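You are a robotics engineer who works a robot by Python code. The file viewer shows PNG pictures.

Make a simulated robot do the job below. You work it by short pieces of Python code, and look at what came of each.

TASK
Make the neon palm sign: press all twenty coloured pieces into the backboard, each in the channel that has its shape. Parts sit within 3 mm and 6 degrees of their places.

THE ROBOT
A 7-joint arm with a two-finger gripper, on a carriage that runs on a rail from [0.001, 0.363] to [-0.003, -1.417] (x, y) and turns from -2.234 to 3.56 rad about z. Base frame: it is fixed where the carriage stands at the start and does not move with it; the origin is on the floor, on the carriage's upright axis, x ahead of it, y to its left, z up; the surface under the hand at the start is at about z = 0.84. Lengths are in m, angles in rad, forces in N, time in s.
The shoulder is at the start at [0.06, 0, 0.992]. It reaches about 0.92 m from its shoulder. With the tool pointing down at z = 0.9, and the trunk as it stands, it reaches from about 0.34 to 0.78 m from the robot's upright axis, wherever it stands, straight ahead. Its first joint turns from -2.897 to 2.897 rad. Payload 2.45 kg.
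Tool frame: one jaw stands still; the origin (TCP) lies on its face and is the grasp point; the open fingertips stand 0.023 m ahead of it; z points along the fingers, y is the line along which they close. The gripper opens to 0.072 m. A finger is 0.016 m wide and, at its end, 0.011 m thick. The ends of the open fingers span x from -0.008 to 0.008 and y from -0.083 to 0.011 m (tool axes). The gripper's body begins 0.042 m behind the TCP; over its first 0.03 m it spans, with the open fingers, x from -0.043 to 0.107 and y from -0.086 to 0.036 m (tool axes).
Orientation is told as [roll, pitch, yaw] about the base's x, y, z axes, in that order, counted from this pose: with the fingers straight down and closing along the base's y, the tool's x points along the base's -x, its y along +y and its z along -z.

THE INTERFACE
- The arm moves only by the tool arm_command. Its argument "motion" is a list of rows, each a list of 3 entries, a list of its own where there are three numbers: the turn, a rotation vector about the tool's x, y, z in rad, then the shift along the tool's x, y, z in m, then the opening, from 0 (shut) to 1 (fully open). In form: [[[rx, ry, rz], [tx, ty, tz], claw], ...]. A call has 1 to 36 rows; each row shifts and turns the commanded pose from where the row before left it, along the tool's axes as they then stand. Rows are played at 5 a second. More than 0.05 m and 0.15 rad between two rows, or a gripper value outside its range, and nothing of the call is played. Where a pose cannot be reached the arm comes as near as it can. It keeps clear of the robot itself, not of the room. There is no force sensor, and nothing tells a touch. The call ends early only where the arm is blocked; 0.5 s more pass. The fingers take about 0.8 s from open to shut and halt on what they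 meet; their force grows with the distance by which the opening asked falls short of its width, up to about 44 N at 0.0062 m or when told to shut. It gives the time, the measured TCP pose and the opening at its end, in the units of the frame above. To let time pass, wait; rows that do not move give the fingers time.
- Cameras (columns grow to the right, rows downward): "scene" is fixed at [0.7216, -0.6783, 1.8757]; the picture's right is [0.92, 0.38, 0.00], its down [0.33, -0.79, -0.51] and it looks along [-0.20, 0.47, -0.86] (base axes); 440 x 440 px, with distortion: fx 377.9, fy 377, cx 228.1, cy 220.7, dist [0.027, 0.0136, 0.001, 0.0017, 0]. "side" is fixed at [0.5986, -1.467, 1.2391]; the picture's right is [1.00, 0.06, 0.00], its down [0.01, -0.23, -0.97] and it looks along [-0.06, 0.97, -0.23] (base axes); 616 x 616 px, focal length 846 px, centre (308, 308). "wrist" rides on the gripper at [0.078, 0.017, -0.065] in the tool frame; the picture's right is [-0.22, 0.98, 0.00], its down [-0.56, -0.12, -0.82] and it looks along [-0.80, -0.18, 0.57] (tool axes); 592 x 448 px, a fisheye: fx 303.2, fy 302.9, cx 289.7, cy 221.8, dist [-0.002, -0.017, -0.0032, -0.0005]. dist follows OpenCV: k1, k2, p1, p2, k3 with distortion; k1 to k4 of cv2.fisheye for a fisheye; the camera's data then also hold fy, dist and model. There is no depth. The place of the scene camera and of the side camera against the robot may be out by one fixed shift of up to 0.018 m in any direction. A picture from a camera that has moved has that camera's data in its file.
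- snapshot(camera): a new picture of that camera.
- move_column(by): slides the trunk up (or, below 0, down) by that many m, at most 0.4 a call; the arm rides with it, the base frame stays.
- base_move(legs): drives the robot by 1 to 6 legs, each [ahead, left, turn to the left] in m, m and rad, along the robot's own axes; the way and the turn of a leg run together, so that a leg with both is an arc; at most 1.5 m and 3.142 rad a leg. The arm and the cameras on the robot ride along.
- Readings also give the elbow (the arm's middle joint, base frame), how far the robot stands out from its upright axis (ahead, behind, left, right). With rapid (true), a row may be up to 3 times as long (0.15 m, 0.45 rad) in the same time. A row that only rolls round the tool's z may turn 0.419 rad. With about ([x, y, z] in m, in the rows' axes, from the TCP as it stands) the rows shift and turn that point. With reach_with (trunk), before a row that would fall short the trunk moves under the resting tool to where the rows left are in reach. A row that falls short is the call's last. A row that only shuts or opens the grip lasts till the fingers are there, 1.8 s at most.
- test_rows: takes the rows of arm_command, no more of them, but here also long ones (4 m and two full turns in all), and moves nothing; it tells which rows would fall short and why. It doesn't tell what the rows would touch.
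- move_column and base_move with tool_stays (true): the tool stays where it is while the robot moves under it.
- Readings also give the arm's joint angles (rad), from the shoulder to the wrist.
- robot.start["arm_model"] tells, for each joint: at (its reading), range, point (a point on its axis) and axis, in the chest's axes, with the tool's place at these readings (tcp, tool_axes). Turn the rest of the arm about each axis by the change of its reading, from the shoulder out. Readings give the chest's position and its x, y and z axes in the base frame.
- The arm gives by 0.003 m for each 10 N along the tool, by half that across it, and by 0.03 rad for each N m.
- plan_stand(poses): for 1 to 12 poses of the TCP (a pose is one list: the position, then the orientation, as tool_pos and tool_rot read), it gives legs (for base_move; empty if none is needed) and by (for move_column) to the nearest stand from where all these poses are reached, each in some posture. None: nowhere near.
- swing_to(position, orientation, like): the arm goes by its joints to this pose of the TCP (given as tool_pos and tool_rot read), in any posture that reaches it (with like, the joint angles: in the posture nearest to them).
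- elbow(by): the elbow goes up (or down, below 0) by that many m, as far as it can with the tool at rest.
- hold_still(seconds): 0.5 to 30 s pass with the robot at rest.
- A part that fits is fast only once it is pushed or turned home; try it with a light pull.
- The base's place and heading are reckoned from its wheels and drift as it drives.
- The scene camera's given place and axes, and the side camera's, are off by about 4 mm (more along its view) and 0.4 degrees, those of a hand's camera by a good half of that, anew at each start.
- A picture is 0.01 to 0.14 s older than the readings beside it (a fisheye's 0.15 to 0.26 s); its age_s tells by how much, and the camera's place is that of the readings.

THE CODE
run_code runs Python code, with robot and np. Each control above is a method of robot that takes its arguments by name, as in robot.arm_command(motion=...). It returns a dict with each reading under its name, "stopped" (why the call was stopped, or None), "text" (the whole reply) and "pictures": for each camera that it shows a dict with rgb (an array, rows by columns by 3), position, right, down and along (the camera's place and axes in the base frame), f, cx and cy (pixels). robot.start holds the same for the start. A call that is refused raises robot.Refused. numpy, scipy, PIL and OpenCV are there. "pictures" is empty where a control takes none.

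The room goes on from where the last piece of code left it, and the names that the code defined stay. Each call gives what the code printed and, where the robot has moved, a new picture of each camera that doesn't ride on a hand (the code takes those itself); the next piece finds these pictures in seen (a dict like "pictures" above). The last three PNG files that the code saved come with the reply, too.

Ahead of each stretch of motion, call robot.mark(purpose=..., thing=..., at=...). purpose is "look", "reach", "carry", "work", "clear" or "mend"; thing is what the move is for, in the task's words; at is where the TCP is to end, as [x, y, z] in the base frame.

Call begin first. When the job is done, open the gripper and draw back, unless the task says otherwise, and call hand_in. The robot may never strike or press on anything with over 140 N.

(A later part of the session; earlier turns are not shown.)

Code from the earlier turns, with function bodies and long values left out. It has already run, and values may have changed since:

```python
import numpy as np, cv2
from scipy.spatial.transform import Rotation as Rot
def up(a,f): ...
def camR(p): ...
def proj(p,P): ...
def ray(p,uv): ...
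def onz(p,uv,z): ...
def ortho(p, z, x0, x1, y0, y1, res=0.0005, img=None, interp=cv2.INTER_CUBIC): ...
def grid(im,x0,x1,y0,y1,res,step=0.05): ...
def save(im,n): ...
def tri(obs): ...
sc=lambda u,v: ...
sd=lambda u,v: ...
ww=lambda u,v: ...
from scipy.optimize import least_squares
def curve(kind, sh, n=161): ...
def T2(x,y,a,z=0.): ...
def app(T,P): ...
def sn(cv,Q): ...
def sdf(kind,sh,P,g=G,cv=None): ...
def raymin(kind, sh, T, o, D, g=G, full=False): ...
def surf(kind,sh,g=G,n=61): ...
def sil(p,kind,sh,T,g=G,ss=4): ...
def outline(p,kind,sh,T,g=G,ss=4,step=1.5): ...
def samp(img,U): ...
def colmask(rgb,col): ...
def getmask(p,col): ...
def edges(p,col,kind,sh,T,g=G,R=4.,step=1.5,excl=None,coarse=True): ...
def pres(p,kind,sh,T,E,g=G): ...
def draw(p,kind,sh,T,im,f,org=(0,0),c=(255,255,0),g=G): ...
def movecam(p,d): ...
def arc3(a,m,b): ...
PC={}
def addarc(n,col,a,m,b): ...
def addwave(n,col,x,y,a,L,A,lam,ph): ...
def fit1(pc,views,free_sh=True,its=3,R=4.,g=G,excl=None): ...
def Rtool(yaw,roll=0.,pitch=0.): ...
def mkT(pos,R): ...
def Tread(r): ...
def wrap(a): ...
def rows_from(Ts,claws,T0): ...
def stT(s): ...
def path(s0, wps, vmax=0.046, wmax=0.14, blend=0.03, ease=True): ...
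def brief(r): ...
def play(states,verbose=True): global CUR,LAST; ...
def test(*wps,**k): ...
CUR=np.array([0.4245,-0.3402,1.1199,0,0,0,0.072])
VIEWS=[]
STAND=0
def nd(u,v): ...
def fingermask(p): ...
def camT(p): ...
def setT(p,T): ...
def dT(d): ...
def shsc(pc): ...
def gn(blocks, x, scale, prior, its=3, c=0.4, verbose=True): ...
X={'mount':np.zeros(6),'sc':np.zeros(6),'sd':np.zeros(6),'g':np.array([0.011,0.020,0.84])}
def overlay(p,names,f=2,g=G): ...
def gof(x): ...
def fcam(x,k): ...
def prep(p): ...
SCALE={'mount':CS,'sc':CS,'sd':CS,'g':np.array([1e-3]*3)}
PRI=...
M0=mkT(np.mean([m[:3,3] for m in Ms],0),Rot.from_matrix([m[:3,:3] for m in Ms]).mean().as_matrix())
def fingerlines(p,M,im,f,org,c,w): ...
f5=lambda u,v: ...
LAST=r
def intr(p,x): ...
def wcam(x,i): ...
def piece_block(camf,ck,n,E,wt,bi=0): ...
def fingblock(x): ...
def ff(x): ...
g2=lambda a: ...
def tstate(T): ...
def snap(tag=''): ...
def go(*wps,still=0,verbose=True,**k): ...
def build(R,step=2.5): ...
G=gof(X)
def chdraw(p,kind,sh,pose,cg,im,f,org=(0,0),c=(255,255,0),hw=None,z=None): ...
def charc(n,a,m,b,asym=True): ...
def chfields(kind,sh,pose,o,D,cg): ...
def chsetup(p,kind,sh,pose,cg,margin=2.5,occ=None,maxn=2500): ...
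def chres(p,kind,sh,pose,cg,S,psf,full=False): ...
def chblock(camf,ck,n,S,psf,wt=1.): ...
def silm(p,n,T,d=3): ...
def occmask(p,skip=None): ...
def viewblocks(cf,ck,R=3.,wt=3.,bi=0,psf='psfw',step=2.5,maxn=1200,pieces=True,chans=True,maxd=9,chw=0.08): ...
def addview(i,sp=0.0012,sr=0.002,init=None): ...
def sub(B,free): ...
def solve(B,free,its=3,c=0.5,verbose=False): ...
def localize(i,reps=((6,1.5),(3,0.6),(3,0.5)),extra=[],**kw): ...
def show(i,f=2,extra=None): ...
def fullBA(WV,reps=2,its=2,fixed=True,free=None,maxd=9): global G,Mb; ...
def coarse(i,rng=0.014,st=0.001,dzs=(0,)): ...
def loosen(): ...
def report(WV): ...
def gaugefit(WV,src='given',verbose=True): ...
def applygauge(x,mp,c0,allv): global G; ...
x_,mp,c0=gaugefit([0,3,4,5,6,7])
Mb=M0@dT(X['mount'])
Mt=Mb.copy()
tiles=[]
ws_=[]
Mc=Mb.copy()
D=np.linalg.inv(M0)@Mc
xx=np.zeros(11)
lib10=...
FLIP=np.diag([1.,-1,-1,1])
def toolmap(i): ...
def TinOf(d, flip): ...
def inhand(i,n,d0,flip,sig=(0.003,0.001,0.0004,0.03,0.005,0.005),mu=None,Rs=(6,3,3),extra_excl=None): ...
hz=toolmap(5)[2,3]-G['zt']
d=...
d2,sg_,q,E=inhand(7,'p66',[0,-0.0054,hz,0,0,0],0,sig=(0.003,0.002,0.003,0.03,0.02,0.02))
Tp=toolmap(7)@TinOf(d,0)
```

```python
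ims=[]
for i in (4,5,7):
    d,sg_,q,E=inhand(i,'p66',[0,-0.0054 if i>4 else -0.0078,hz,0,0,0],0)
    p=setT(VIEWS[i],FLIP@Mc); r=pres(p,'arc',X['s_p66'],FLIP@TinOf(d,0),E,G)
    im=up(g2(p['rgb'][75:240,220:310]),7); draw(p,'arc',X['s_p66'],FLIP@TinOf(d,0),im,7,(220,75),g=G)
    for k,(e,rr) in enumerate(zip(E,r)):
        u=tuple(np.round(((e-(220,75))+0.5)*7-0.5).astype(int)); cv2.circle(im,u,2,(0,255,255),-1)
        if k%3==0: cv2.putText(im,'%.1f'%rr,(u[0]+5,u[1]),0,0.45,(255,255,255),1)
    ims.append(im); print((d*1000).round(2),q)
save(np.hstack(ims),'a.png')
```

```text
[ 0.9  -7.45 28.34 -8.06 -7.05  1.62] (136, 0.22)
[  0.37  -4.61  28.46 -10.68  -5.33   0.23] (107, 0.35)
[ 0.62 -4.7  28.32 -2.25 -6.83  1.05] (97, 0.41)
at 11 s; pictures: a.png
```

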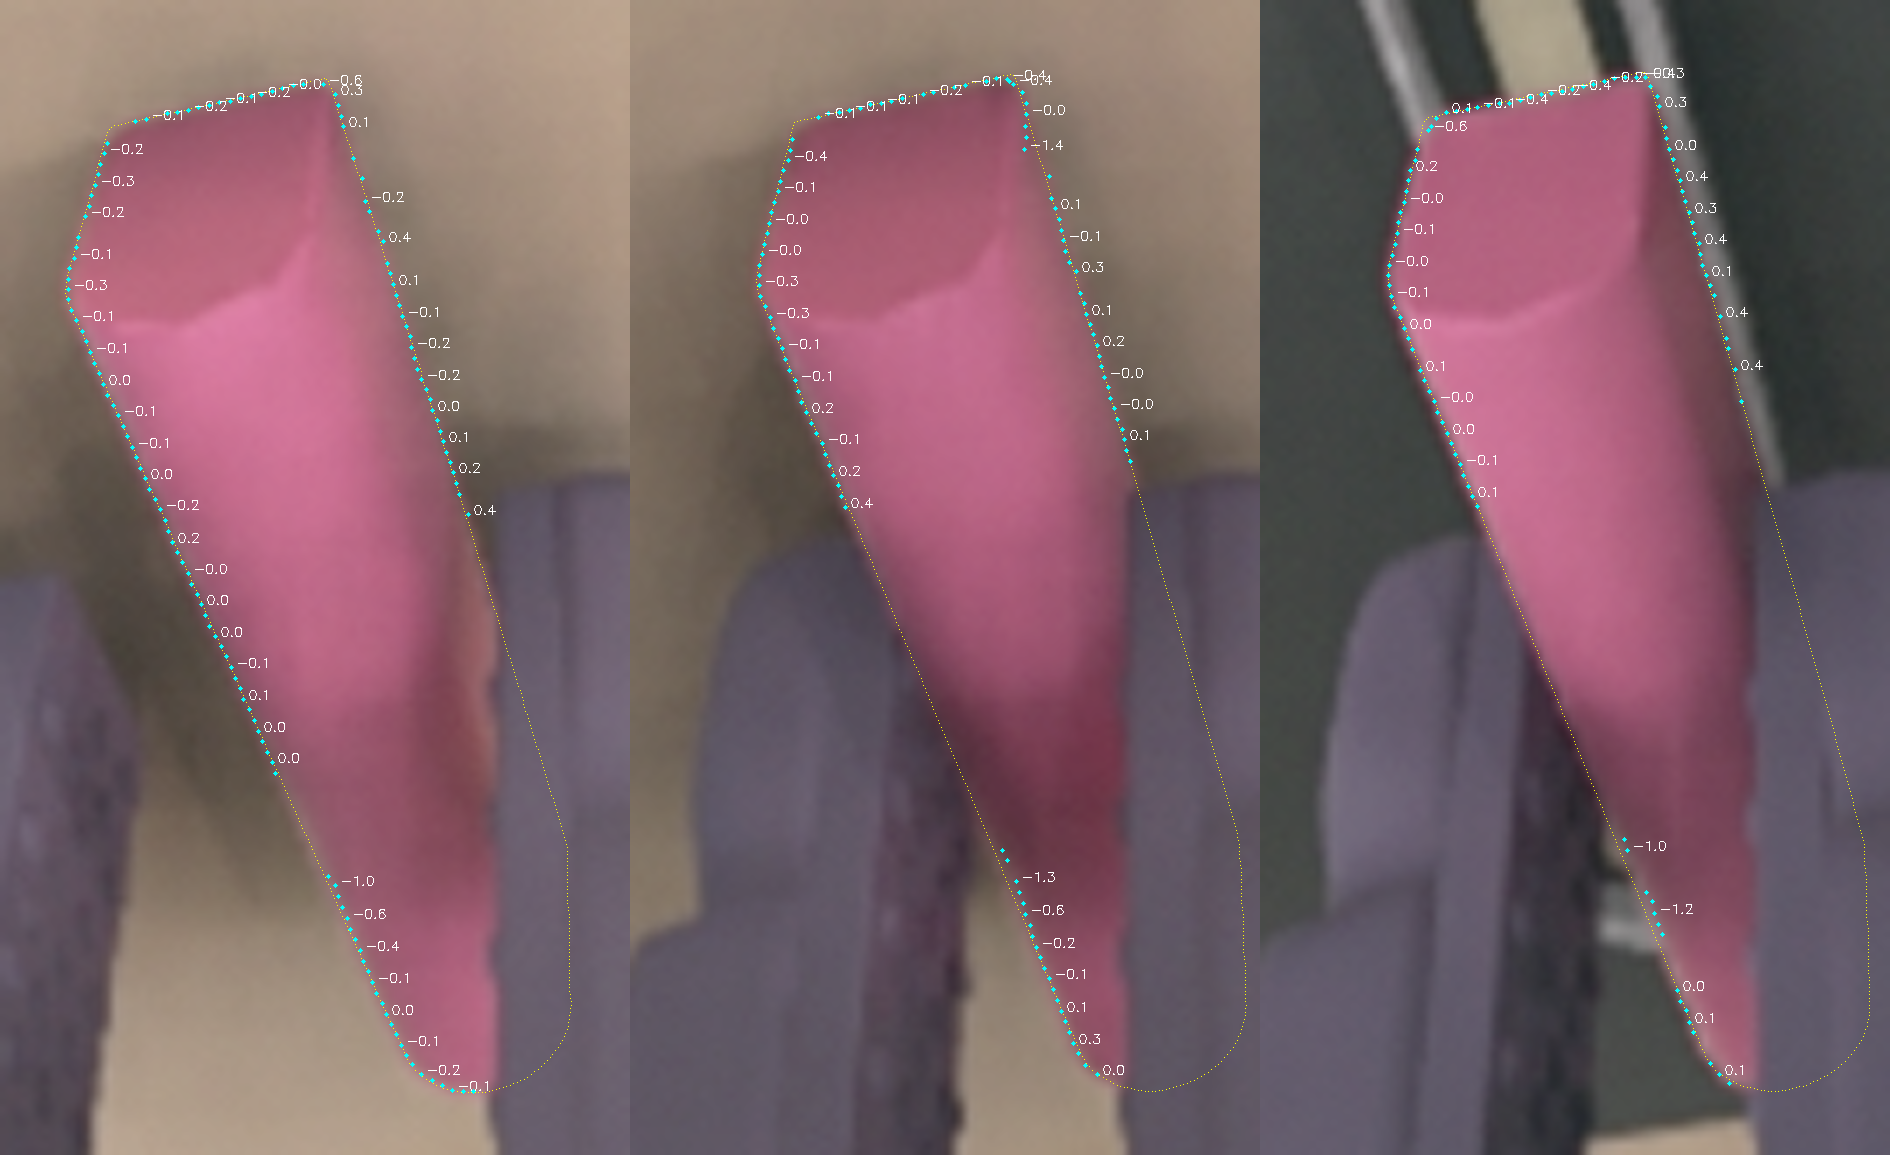

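```python
lib11 = r'''
def look(tag='',init=None,co=True,**kw):
    p=snap(tag); i=len(VIEWS)-1
    p['table']=list(TABLE); p['placed']=list(PLACED); p['held']=HELD; p['Tin']=TinOf(DIN,FL) if HELD else None
    addview(i,sp=0.0012,sr=0.003)
    if init is not None: X['v%d'%i][:]=init
    if co: b=coarse(i,rng=0.006)
    sg,q=localize(i,**kw)
    print('view',i,tag,'dv',(X['v%d'%i]*1000).round(1),'sg',(sg['v%d'%i][:3]*1000).round(2),q)
    print('   map-cmd',((tstate(toolmap(i))-CUR[:6]+np.pi)%(2*np.pi)*1000-np.pi*1000).round(1))
    return i
def seat(i,n,d,flip,sym=False):
    # commanded state that would put the held piece on the channel floor
    Tt=toolmap(i); Tp=Tt@TinOf(d,flip); ap=np.arctan2(Tp[1,0],Tp[0,0]); c=X['c_'+n]
    da=wrap(c[2]-ap)
    if sym: da=(da+np.pi/2)%np.pi-np.pi/2
    if PC[n]['kind']=='dot': da=0.
    v=Tt[:2,3]-Tp[:2,3]; new=c[:2]+T2(0,0,da)[:2,:2]@v
    s=VIEWS[i]['cur'].copy(); s[:2]+=new-Tt[:2,3]; s[2]+=X['cg'][0]-Tp[2,3]; s[3]+=da
    print('   piece to channel: dx %.2f dy %.2f dz %.2f mm, turn %.1f mrad; tilt'%(*((c[:2]-Tp[:2,3])*1000),(X['cg'][0]-Tp[2,3])*1000,da*1000),(Tp[2,:2]*1000).round(1))
    return s
def dz(s,h,w=None):
    s=np.array(s,float); s[2]+=h
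    if w is not None: s[6]=w
    return s
'''
open('lib11.py','w').write(lib11); exec(lib11)
TABLE=[n for n in PC if n!='p66']; PLACED=[]; HELD='p66'; FL=0; DIN=np.array([0.5,-4.6,28.4,-6,-5,0.5])*1e-3
S0=seat(7,'p66',DIN,0,sym=True); print(S0)
robot.mark(purpose='carry',thing='long pink ray piece',at=S0[:3].tolist())
go(dz(S0,0.014),dz(S0,0.008),still=2,vmax=0.02)
i=look('low p66'); d,sg_,q,E=inhand(i,'p66',DIN,0); print((d*1000).round(2),q); S1=seat(i,'p66',DIN,0,sym=True); print(S1)
save(show(i,3)[:,300:1400],'a.png')
```

```text
piece to channel: dx -5.03 dy -5.02 dz -28.15 mm, turn -5.5 mrad; tilt [ 0.6 -3.9]
[ 0.6284943  -0.18802507  0.88185108 -0.07548087  0.          0.          0.        ]
t 11.8 pos [0.6268, -0.186, 0.8887] rot [0.002, -0.001, -0.079] w 0.0107 q [0.295, 0.812, -0.037, 1.435, -0.244, 1.047, -0.548] stop None | off mm [-1.7  2.  -1.2]
view 8 low p66 dv [ 1.5  1.   0.3  0.9 -1.6  0.3] sg [0.04 0.04 0.02] {'p_p35': 0.45, 'p_g2': 0.18, 'p_g3': 0.22, 'p_dot': 0.23, 'p_wh': 0.44, 'c_p66': 0.23, 'c_p47': 0.19, 'c_p35': 0.2, 'c_g3': 0.14, 'c_g5': 0.2, 'c_g6': 0.34, 'c_sun': 0.18, 'c_wh': 0.3}
   map-cmd [-0.3  1.9  0.2 -3.2 -0.1  0.5]
[ 0.62 -4.78 28.3  -1.78 -6.27  1.04] (68, 0.26)
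   piece to channel: dx 0.69 dy 1.09 dz -7.14 mm, turn 4.4 mrad; tilt [ 1.  -4.9]
[ 0.62916054 -0.18693541  0.88270758 -0.07111959  0.          0.          0.        ]
at 12 s; pictures: scene, side, a.png
```

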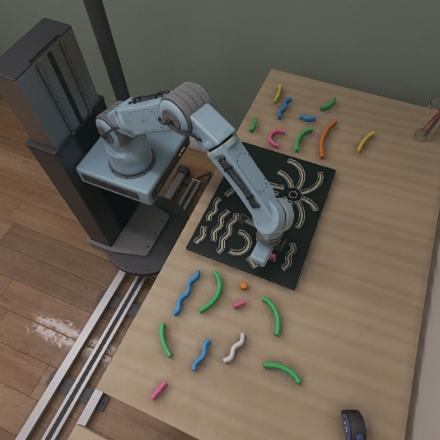

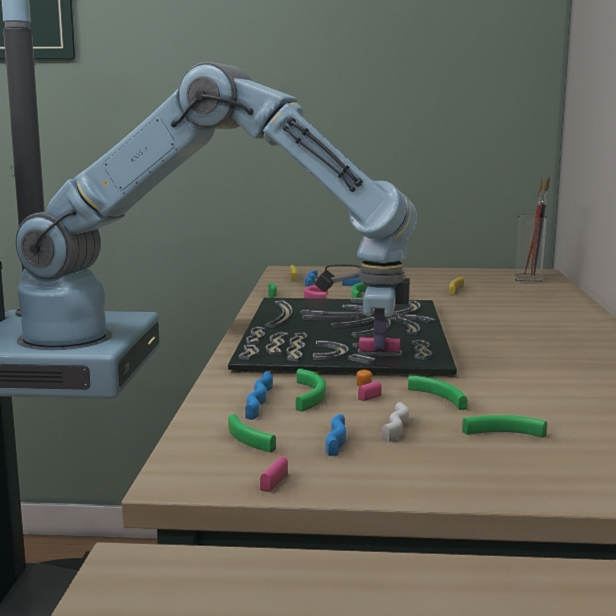

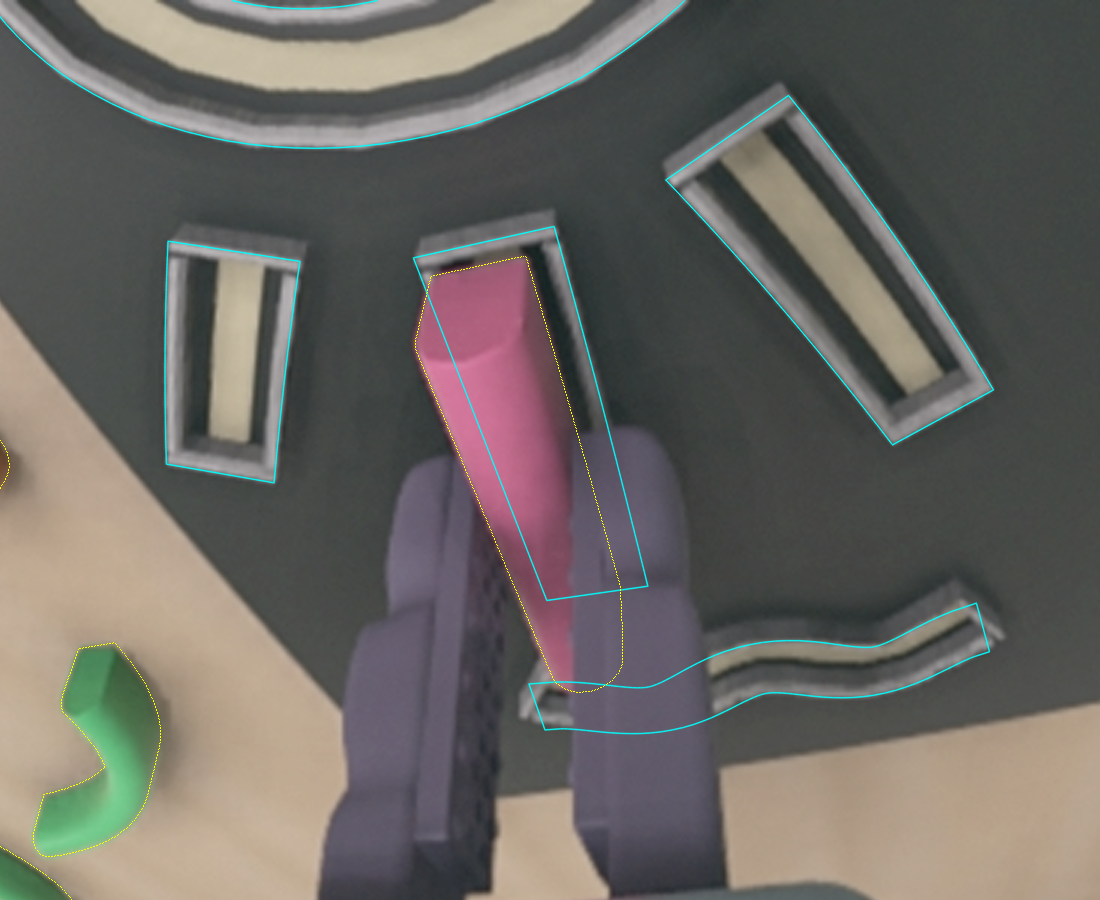

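```python
robot.mark(purpose='work',thing='long pink ray piece',at=S1[:3].tolist())
play([dz(S1,0.005),dz(S1,0.001),dz(S1,-0.001),dz(S1,-0.001),dz(S1,-0.001)])
i=look('seat p66',co=False); d,sg_,q,E=inhand(i,'p66',DIN,0,sig=(0.003,0.001,0.002,0.03,0.02,0.02)); print((d*1000).round(2),q); S2=seat(i,'p66',DIN,0,sym=True)
save(show(i,3)[:,300:1400],'a.png')
```

```text
t 12.9 pos [0.629, -0.1838, 0.8841] rot [0.001, 0.001, -0.079] w 0.0107 q [0.291, 0.824, -0.038, 1.433, -0.243, 1.038, -0.543] stop None | off mm [-0.2  3.1  2.4]
view 9 seat p66 dv [ 0.4  0.4 -0.8 -0.5 -2.2 -0.4] sg [0.04 0.03 0.02] {'p_p35': 0.34, 'p_g2': 0.2, 'p_g3': 0.25, 'p_dot': 0.24, 'p_wh': 0.67, 'c_p66': 0.28, 'c_p47': 0.2, 'c_p35': 0.2, 'c_g3': 0.15, 'c_g5': 0.19, 'c_sun': 0.19, 'c_wh': 0.34}
   map-cmd [-0.2  1.8  1.7 -8.1 -1.1  2.9]
[-1.24 -5.66 29.75 -4.38 17.32 -6.57] (65, 0.59)
   piece to channel: dx -0.04 dy 0.16 dz -0.50 mm, turn 4.9 mrad; tilt [ 3.3 -3.9]
at 13 s; pictures: scene, side, a.png
```

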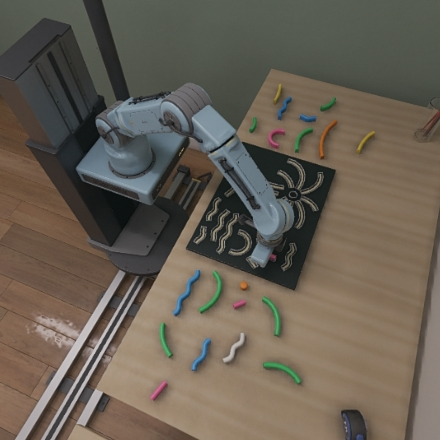

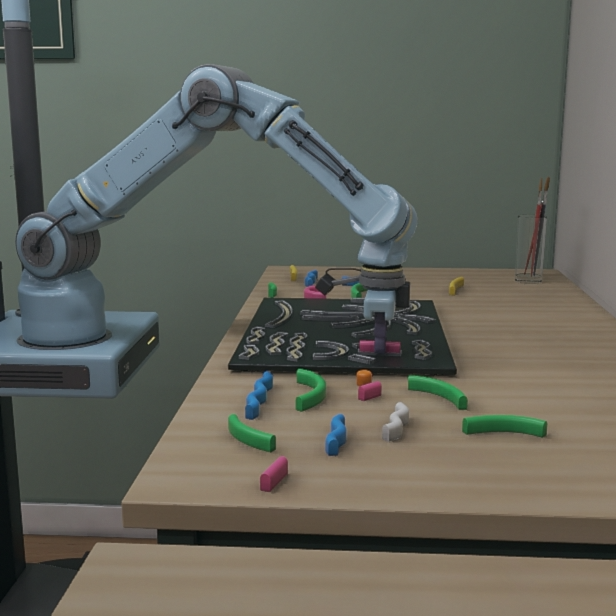

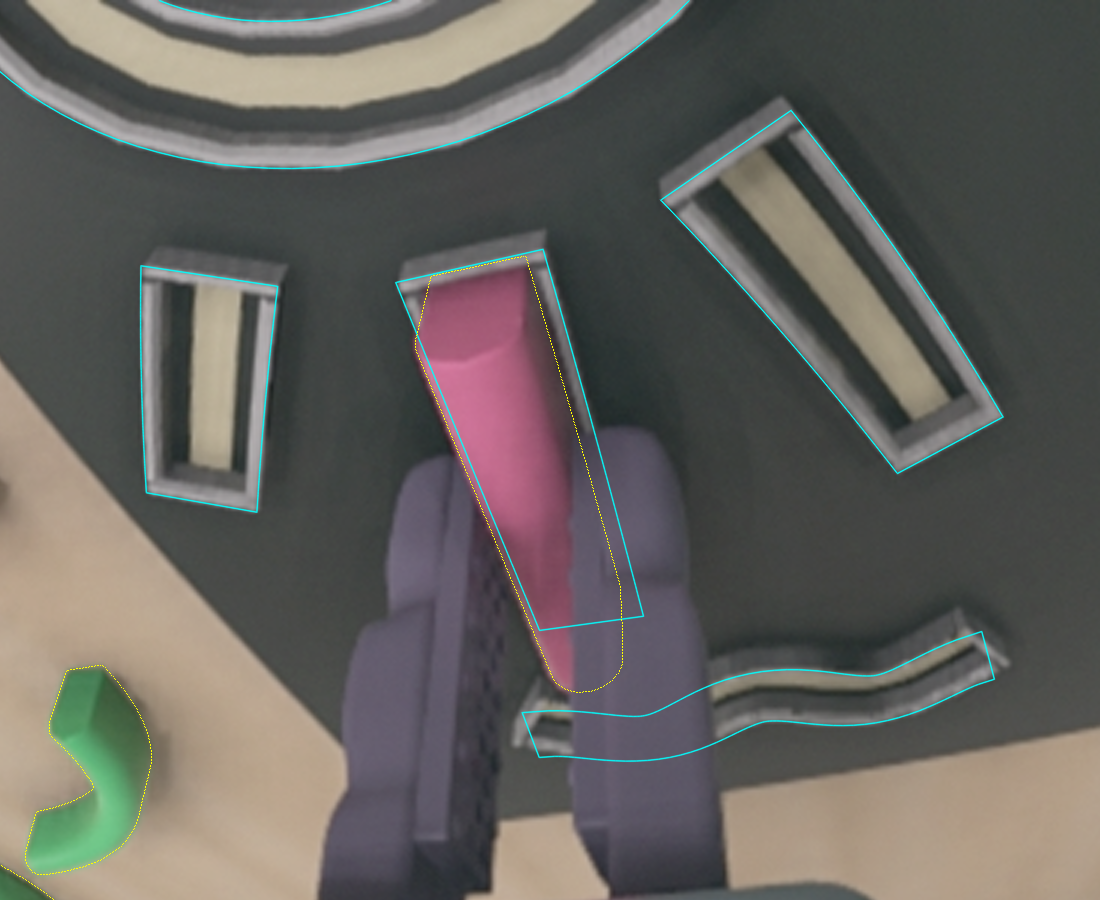

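```python
play([dz(S1,-0.004),dz(S1,-0.0065),dz(S1,-0.0065),dz(S1,-0.0065)])
i=look('press p66',co=False); S2=seat(i,'p66',DIN,0,sym=True)
save(np.hstack([up(g2(VIEWS[i]['rgb'][60:250,200:350]),5),up(nd(VIEWS[i]['rgb'],VIEWS[i-1]['rgb'])[60:250,200:350],5)]),'a.png')
```

```text
t 13.8 pos [0.629, -0.1838, 0.8841] rot [0.001, 0.001, -0.079] w 0.0107 q [0.291, 0.826, -0.038, 1.431, -0.243, 1.038, -0.543] stop None | off mm [-0.2  3.1  7.9]
view 10 press p66 dv [ 0.5  0.5 -0.9 -0.2 -2.1 -0.5] sg [0.04 0.03 0.02] {'p_p35': 0.33, 'p_g2': 0.21, 'p_g3': 0.28, 'p_dot': 0.24, 'p_wh': 0.55, 'c_p66': 0.29, 'c_p47': 0.21, 'c_p35': 0.22, 'c_g3': 0.15, 'c_g5': 0.19, 'c_sun': 0.18, 'c_wh': 0.35}
   map-cmd [-0.3  1.9  7.3 -8.2 -1.9  2. ]
   piece to channel: dx 0.05 dy 0.09 dz -0.58 mm, turn 5.0 mrad; tilt [ 2.5 -3.1]
at 14 s; pictures: scene, side, a.png
```

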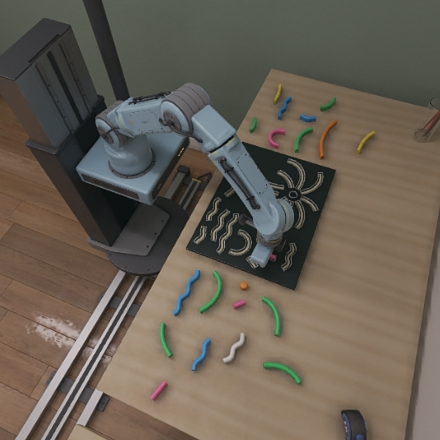

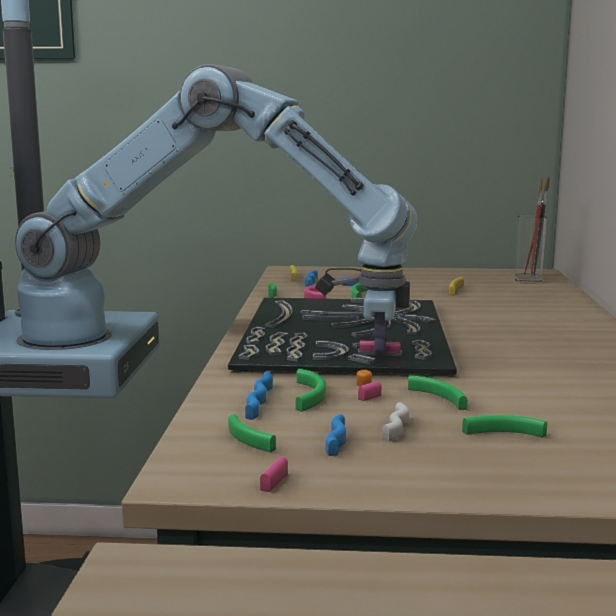

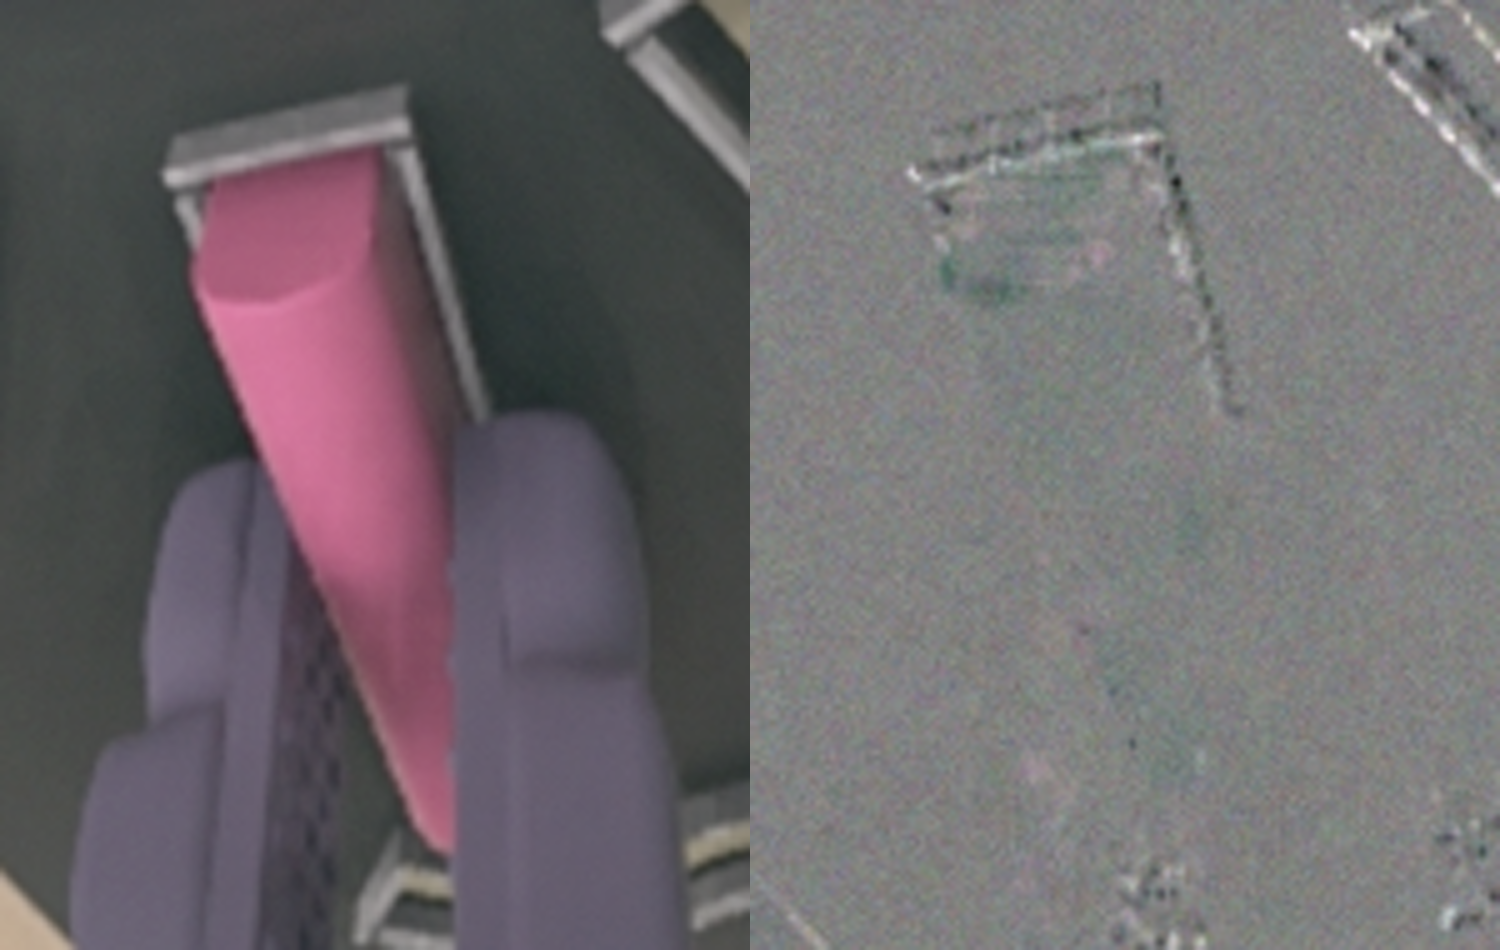

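```python
play([dz(S1,0.0),dz(S1,0.0035),dz(S1,0.0035),dz(S1,0.0035)])
i=look('pull p66',co=False); S2=seat(i,'p66',DIN,0,sym=True)
save(np.hstack([up(g2(VIEWS[i]['rgb'][60:250,200:350]),5),up(nd(VIEWS[i]['rgb'],VIEWS[i-1]['rgb'])[60:250,200:350],5)]),'a.png')
```

```text
t 14.7 pos [0.6288, -0.1837, 0.8843] rot [0.001, 0.001, -0.076] w 0.0107 q [0.293, 0.82, -0.037, 1.436, -0.241, 1.038, -0.545] stop None | off mm [-0.4  3.2 -1.9]
view 11 pull p66 dv [ 0.5  0.4 -0.9 -0.5 -2.3 -0.7] sg [0.04 0.04 0.02] {'p_p35': 0.35, 'p_g2': 0.21, 'p_g3': 0.24, 'p_dot': 0.24, 'p_wh': 0.61, 'c_p66': 0.28, 'c_p47': 0.2, 'c_p35': 0.21, 'c_g3': 0.15, 'c_g5': 0.2, 'c_sun': 0.19, 'c_wh': 0.34}
   map-cmd [-0.5  2.  -2.5 -7.5 -0.3  3. ]
   piece to channel: dx 0.33 dy -0.08 dz -0.74 mm, turn 4.3 mrad; tilt [ 3.4 -4.7]
at 15 s; pictures: scene, side, a.png
```

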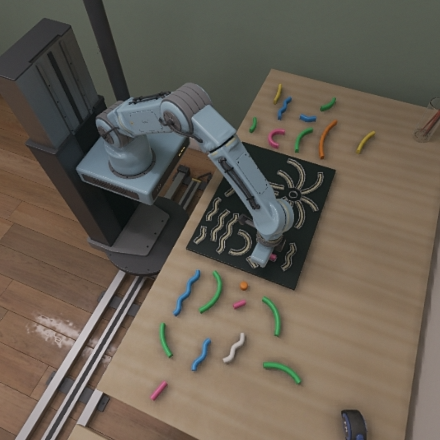

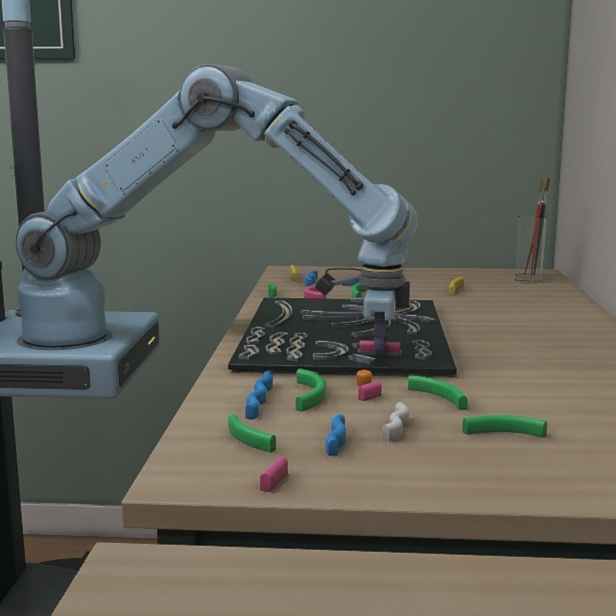

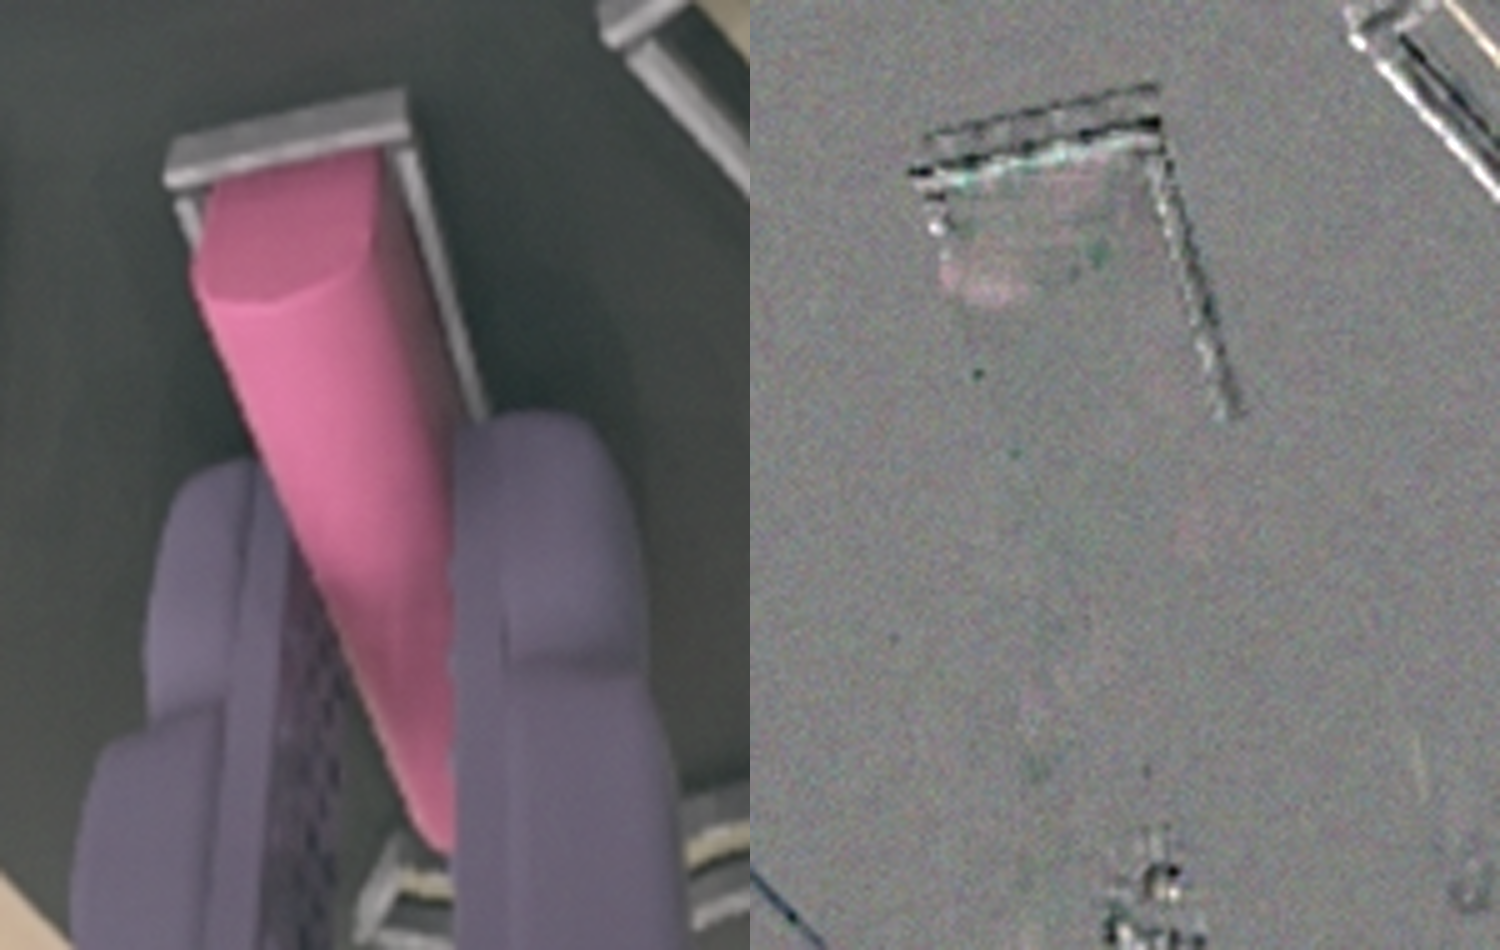

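```python
lib12 = r'''
ZC=0.925; OFF=np.array([0.0002,0.002,0.0005])
def placed_block(cf,ck,n,E,wt,bi):
    pc=PC[n]
    def f(x):
        q=x['q_'+n]; return pres(cf(x),pc['kind'],x['s_'+n],Tq(q,x),E,G)-x['bias'][bi]
    return (ck+['q_'+n],f,wt)
def Tq(q,x=None):
    x=X if x is None else x
    return T2(*q[:3],x['cg'][0]+q[3])@mkT(np.zeros(3),Rot.from_rotvec([q[5],q[4],0]).as_matrix())
def placed_edges(p,n,R=3.,step=2.5):
    pc=PC[n]; T=Tq(X['q_'+n]); ex=p['excl'].copy() if p.get('excl') is not None else np.zeros(p['rgb'].shape[:2],bool)
    for m in p['placed']:
        if m!=n and np.linalg.norm(X['c_'+m][:2]-X['c_'+n][:2])<0.2 and (PC[m]['col']==pc['col'] or np.linalg.norm(X['c_'+m][:2]-p['position'][:2])<np.linalg.norm(X['c_'+n][:2]-p['position'][:2])): ex|=silm(p,m,Tq(X['q_'+m]),2)
    if p.get('held') and p['held']!=n: ex|=silm(p,p['held'],camT(p)@np.linalg.inv(Mc)@p['Tin'],4)
    E=edges(p,pc['col'],pc['kind'],X['s_'+n],T,G,R=R,step=step,excl=ex)
    if len(E)<5: return E
    d,t,Pl=raymin(pc['kind'],X['s_'+n],T,p['position'],ray(p,E),G,full=True)
    return E[Pl[:,2]>0.0085]
_vb=globals().get('_vb') or viewblocks
def viewblocks(cf,ck,R=3.,wt=3.,bi=0,maxd=9,useplaced=True,**kw):
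    B,tags=_vb(cf,ck,R=R,wt=wt,bi=bi,maxd=maxd,**kw); p=cf(X)
    if useplaced:
        for n in p.get('placed',[]):
            c=np.r_[X['c_'+n][:2],X['cg'][0]]; dist=np.linalg.norm(c-p['position'])
            if dist>maxd or np.abs(proj(p,c)-(296,224)).max()>420: continue
            E=placed_edges(p,n,R=R,step=2.5 if dist/p['f']<0.0016 else 1.)
            if len(E)>10: B.append(placed_block(cf,ck,n,E,wt*(0.5 if n!='wh' else 0.2),bi)); tags.append('q_'+n)
    return B,tags
def set_placed(n,T=None):
    q=np.r_[X['c_'+n],0,0,0]
    if T is not None:
        q[:2]=T[:2,3]; da=wrap(np.arctan2(T[1,0],T[0,0])-q[2]); q[2]+=((da+np.pi/2)%np.pi-np.pi/2)*(n!='dot')
    X['q_'+n]=q; SCALE['q_'+n]=np.array([1e-3,1e-3,0.02,1e-3,0.02,0.02]); PRI['q_'+n]=(q.copy(),np.array([3e-4,3e-4,0.008*(n!='dot'),0,0,0]))
def outline2(n,m=121):
    if PC[n]['kind']=='dot':
        a=np.linspace(0,2*np.pi,m); return np.stack([np.cos(a),np.sin(a)],1)*X['s_'+n][0]
    c,th,s=curve(PC[n]['kind'],X['s_'+n],m); N=np.stack([-np.sin(th),np.cos(th)],1)*G['w']/2
    return np.concatenate([c+N,np.linspace(c[-1]+N[-1],c[-1]-N[-1],8),(c-N)[::-1],np.linspace(c[0]-N[0],c[0]+N[0],8)])
def nominal(n,flip,s0=0.):
    # in-hand pose when gripped at arc length s0; also the width the jaws will find
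    if PC[n]['kind']=='dot': return np.array([0,0.0012-X['s_'+n][0],0.030,0,0,0]),2*X['s_'+n][0]
    c,th,s=curve(PC[n]['kind'],X['s_'+n],401); j=np.abs(s-s0).argmin(); d=np.array([0,0,0.030,th[j],0,0])
    d[:2]=-app(TinOf(d,flip),np.r_[c[j],0])[:2]
    O=outline2(n,401); Q=app(TinOf(d,flip),np.c_[O,np.zeros(len(O))]); Q=Q[(np.abs(Q[:,0])<0.008)&(np.abs(Q[:,1])<0.02)]
    d[1]+=0.0012-Q[:,1].max(); return d,np.ptp(Q[:,1])
def toolfor(pose,z,d,flip,near):
    d=d.copy(); d[4:]=0; s=tstate(T2(*pose,z)@np.linalg.inv(TinOf(d,flip))); s[3]=near+wrap(s[3]-near); s[4:]=0; return s
def ytool(s): return np.array([-np.sin(s[3]),np.cos(s[3])])
def side(s,a,w=None):
    s=np.array(s,float); s[:2]+=ytool(s)*a
    if w is not None: s[6]=w
    return s
def clearance(s,y0,y1,names,pre):
    # least distance from each finger's footprint to the named pieces
    out=[]; Ti=np.linalg.inv(stT(s))
    for ya,yb in ((0.0007,0.012+y0),(-y1-0.011,-0.010)):
        best=(9,None)
        for m in names:
            O=outline2(m); Q=app(Ti@T2(*X[pre+m][:3]),np.c_[O,np.zeros(len(O))])
            dd=np.hypot(np.maximum(np.abs(Q[:,0])-0.008,0),np.maximum(np.maximum(ya-Q[:,1],Q[:,1]-yb),0)).min()
            if dd<best[0]: best=(dd,m)
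        out.append((round(float(best[0]*1000),1),best[1]))
    return out
def cmd(sm,w):
    # map state -> commanded state
    s=np.r_[sm[:6],w]
    if STAND:
        st=X['st%d'%STAND]; s[:3]=app(np.linalg.inv(T2(*st)),s[:3]); s[3]-=st[2]
    s[:3]-=OFF; return s
def release_rows(gapf=0.0015,gapm=0.005):
    w=LAST['grip_width']+0.001; s=SEAT.copy()
    return [dz(s,0.0005,w+0.002),side(dz(s,0.0008),gapf,w+gapf+gapm),side(dz(s,0.004),gapf,w+gapf+gapm)]
def finish_piece():
    global HELD
    set_placed(HELD,TPL); PLACED.append(HELD); HELD=None
def pickstate(n,flip,near,s0=0.,gap=0.004,yaw=None):
    d,wd=nominal(n,flip,s0); pose=X['p_'+n].copy()
    if n=='dot': pose[2]=yaw+np.pi*(1-flip)
    sm=toolfor(pose,G['zt'],d,flip,near); w=wd+gap+0.007
    print(n,'pick',sm.round(4),'clear',clearance(sm,gap,w-gap,[m for m in TABLE if m!=n],'p_'))
    return side(cmd(sm,w),gap),d,wd
def reach(n,flip,thing,near=None,s0=0.,yaw=None,release=True,gap=0.004,hover=None,relgap=(0.0015,0.005)):
    global NEXT
    g_,d,wd=pickstate(n,flip,CUR[3] if near is None else near,s0,gap,yaw); NEXT=dict(n=n,flip=flip,d=d,wd=wd,s0=s0,thing=thing,yaw=yaw)
    if release:
        robot.mark(purpose='clear',thing=THING,at=[CUR[0],CUR[1],ZC])
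        R=release_rows(*relgap); play(R,verbose=False); finish_piece()
    robot.mark(purpose='reach',thing=thing,at=g_[:3].tolist())
    a=CUR.copy(); a[2]=max(ZC,a[2]); b=g_.copy(); b[2]=ZC
    wps=([a] if a[2]-CUR[2]>0.002 else [])+[b]
    S=path(CUR,wps+[g_ if hover is None else dz(g_,hover)],blend=0.025)
    play(np.vstack([S[:-1],[S[-2]*0.25+S[-1]*0.75],[S[-1]]*3]))
'''
open('lib12.py','w').write(lib12); exec(lib12)
THING='long pink ray piece'; SEAT=dz(S1,0.0005); TPL=toolmap(10)@TinOf(DIN,0)
g_,d,wd=pickstate('dot',0,0.,yaw=0.0); print(g_,d,wd)
print(nominal('g4',1),nominal('g4',0),nominal('b146',1),nominal('b146',0),nominal('p35',0))
a=CUR.copy(); a[2]=ZC; b=g_.copy(); b[2]=ZC; print(path(CUR,[a,b,g_],blend=0.025).round(4))
```

```text
dot pick [ 0.6041 -0.2918  0.8707  0.      0.      0.    ] clear [(48.8, 'p35'), (11.0, 'p35')]
[ 0.60394921 -0.28980428  0.87015039  0.          0.          0.          0.03235651] [ 0.         -0.00947825  0.03        0.          0.          0.        ] 0.021356509249749803
(array([-0.        , -0.00493432,  0.03      ,  0.02867069,  0.        ,  0.        ]), np.float64(0.011926938202551264)) (array([-0.        , -0.00459262,  0.03      ,  0.02867069,  0.        ,  0.        ]), np.float64(0.011926938202551262)) (array([-0.00001874, -0.00217521,  0.03      ,  0.00414476,  0.        ,  0.        ]), np.float64(0.01368920389871029)) (array([ 0.00001874, -0.009114  ,  0.03      ,  0.00414476,  0.        ,  0.        ]), np.float64(0.01368920389871029)) (array([-0.        , -0.00459262,  0.03      ,  0.        ,  0.        ,  0.        ]), np.float64(0.011585243271537421))
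[[ 0.6291 -0.187   0.9073 -0.0711  0.      0.      0.    ]
 [ 0.6223 -0.2149  0.925  -0.0518  0.      0.      0.0088]
 [ 0.6132 -0.2521  0.925  -0.0261  0.      0.      0.0205]
 [ 0.6048 -0.2862  0.9154 -0.0025  0.      0.      0.0312]
 [ 0.6039 -0.2898  0.8855  0.      0.      0.      0.0324]
 [ 0.6039 -0.2898  0.8702  0.      0.      0.      0.0324]]
at 15 s; pictures: none, as the robot has not moved
```

```python
lib13 = r'''
def travel(end,zc=ZC,lead=(0.017,0.006,0.001),top=0.032,still=3,via=[]):
    # up, across on a rounded path, and down with a slow end
    a=CUR.copy(); a[2]=max(zc,a[2]); b=np.array(end,float); b[2]=max(zc,end[2]+top); e=dz(end,top)
    e[2]=min(e[2],b[2]-0.012)
    S=path(CUR,([a] if a[2]-CUR[2]>0.002 else [])+list(via)+[b,e],blend=0.022)
    return np.vstack([S]+[dz(end,h) for h in lead if end[2]+h<e[2]-0.003]+[end]*still)
def release(relgap=(0.0015,0.005)):
    R=release_rows(*relgap); robot.mark(purpose='clear',thing=THING,at=R[-1][:3].tolist()); play(R,verbose=False); finish_piece()
def reach(n,flip,thing,near=None,s0=0.,yaw=None,gap=0.004,hover=None,relgap=(0.0015,0.005)):
    global NEXT
    g_,d,wd=pickstate(n,flip,CUR[3] if near is None else near,s0,gap,yaw); NEXT=dict(n=n,flip=flip,d=d,wd=wd,s0=s0,thing=thing,yaw=yaw)
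    chk=robot.test_rows(motion=rows_from([stT(s) for s in travel(g_,still=1)[-36:]],[0.3]*36,stT(CUR)))['text']
    if 'every row is in reach' not in chk: print(chk); raise RuntimeError('reach')
    if HELD: release(relgap)
    robot.mark(purpose='reach',thing=thing,at=g_[:3].tolist())
    play(travel(g_) if hover is None else travel(dz(g_,hover),lead=(0.002,),top=0.008))
def measure_pick(co=True):
    # the piece's place against the fingers, from the picture at the grasp pose
    n=NEXT['n']; flip=NEXT['flip']; i=look('at '+n,co=co); Tt=toolmap(i)
    pose=X['p_'+n].copy()
    if n=='dot': pose[2]=tstate(Tt)[3]+np.pi*(1-flip)
    D=np.linalg.inv(Tt)@T2(*pose,G['zt']); Rm=D[:3,:3]@np.linalg.inv(TinOf(np.zeros(6),flip)[:3,:3]); rv=Rot.from_matrix(Rm).as_rotvec()
    d0=np.r_[D[:3,3],rv[2],rv[0],rv[1]]
    d,sg,q,E=inhand(i,n,d0,flip,sig=(0.002,0.002,0.0003,0.02 if n!='dot' else 0,0.002,0.002))
    print('   in tool: map',(d0*1000).round(1),'seen',(d*1000).round(1),q,'wanted',(NEXT['d']*1000).round(1))
    Tp=Tt@TinOf(d,flip); now=tstate(Tt); want=toolfor([Tp[0,3],Tp[1,3],np.arctan2(Tp[1,0],Tp[0,0])],Tp[2,3],NEXT['d'],flip,CUR[3])
    dl=want-now; dl[3]=wrap(dl[3])*(n!='dot'); dl[4:]=0; NEXT['dl']=dl; NEXT['i']=i; print('   shift',(dl*1000).round(1))
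    return i
def grip():
    global HELD,FL,DIN,THING
    n=NEXT['n']; s1=CUR.copy(); s1[:6]+=NEXT['dl']; s1=side(s1,0.0007); s1[6]=NEXT['wd']+0.006; s2=s1.copy(); s2[6]=0
    play([s1,s2]); HELD=n; FL=NEXT['flip']; DIN=NEXT['d'].copy(); THING=NEXT['thing']; TABLE.remove(n)
    i=look('gripped '+n,init=X['v%d'%NEXT['i']],co=False,reps=((4,1.),(3,0.5))); mu=DIN.copy(); mu[2]=toolmap(i)[2,3]-G['zt']
    DIN,sg,q,E=inhand(i,n,mu,FL,sig=(0.003,0.001,0.0003,0.04 if n!='dot' else 0,0.004,0.004)); VIEWS[i]['Tin']=TinOf(DIN,FL)
    print('   held',(DIN*1000).round(2),'+-',(sg*1000).round(2),q,'hz',round(mu[2]*1000,2)); return i
def placestate(n,near):
    pose=X['c_'+n].copy()
    if n=='dot': pose[2]=near+np.pi*(1-FL)
    sm=toolfor(pose,X['cg'][0],DIN,FL,near)
    if n in SYM and abs(sm[3]-near)>np.pi/2: pose[2]+=np.pi; sm=toolfor(pose,X['cg'][0],DIN,FL,near)
    print(n,'place',sm.round(4),'clear',clearance(sm,0.0015,LAST['grip_width']+0.006,PLACED,'q_'))
    return cmd(sm,0.)
def carry(near,h=0.009):
    s=placestate(HELD,near); S=travel(dz(s,h),lead=(0.009,0.002),top=0.022)
    chk=robot.test_rows(motion=rows_from([stT(q) for q in np.vstack([S[:-2],dz(s,-0.008)])[-36:]],[0.]*36,stT(CUR)))['text']
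    if 'every row is in reach' not in chk: print(chk); raise RuntimeError('reach')
    robot.mark(purpose='carry',thing=THING,at=s[:3].tolist()); play(S)
def measure_place(co=True):
    global SEAT,DIN
    n=HELD; i=look('over '+n,co=co)
    d,sg,q,E=inhand(i,n,DIN,FL,sig=(0.001,0.0005,0.0002,0.015 if n!='dot' else 0,0.003,0.003)); print('   held',(d*1000).round(2),q,'change',((d-DIN)*1000).round(2))
    DIN=(DIN+d)/2; VIEWS[i]['Tin']=TinOf(DIN,FL); SEAT=seat(i,n,DIN,FL,sym=n in SYM); return i
def insert():
    S=SEAT; robot.mark(purpose='work',thing=THING,at=S[:3].tolist())
    play([dz(S,0.0065),dz(S,0.003),dz(S,-0.001),dz(S,-0.003),dz(S,-0.003),dz(S,-0.003)])
    i=look('in '+HELD,co=False); seat(i,HELD,DIN,FL,sym=HELD in SYM); return i
def press(depth=0.0075,pull=0.0035):
    global TPL
    S=SEAT
    play([dz(S,-depth)]*3+[dz(S,0),dz(S,pull),dz(S,pull),dz(S,pull)])
    i=look('pull '+HELD,co=False); seat(i,HELD,DIN,FL,sym=HELD in SYM); TPL=toolmap(i)@TinOf(DIN,FL); return i
SYM=('p66','p47','p35')
'''
open('lib13.py','w').write(lib13); exec(lib13)
reach('dot',0,'orange dot piece',yaw=0.0)
i=measure_pick(); save(show(i),'a.png')
```

```text
dot pick [ 0.6041 -0.2918  0.8707 -0.      0.      0.    ] clear [(48.8, 'p35'), (11.0, 'p35')]
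t 17.9 pos [0.6034, -0.2893, 0.872] rot [0.001, 0.001, -0.003] w 0.0319 q [0.478, 0.878, -0.017, 1.354, -0.271, 1.066, -0.785] stop None | off mm [-0.5  0.5  1.8]
view 12 at dot dv [ 0.7 -0.4  0.2 -2.  -0.6  0.2] sg [0.05 0.04 0.03] {'p_p35': 0.33, 'p_g1': 0.77, 'p_g2': 0.48, 'p_dot': 0.32, 'p_wh': 0.71, 'c_p47': 0.18, 'c_p35': 0.2, 'c_sun': 0.17, 'c_wh': 0.32, 'q_p66': 1.14}
   map-cmd [ 0.   0.7  2.1 -4.9 -0.   0.4]
   in tool: map [ -0.3 -12.1  31.6   0.   -0.   -0.4] seen [ -0.6 -12.3  31.8   0.    0.   -0.5] (86, 0.24) wanted [ 0.  -9.5 30.   0.   0.   0. ]
   shift [ 0.6 -2.9 -1.8  0.   0.   0. ]
at 18 s; pictures: scene, side, a.png
```

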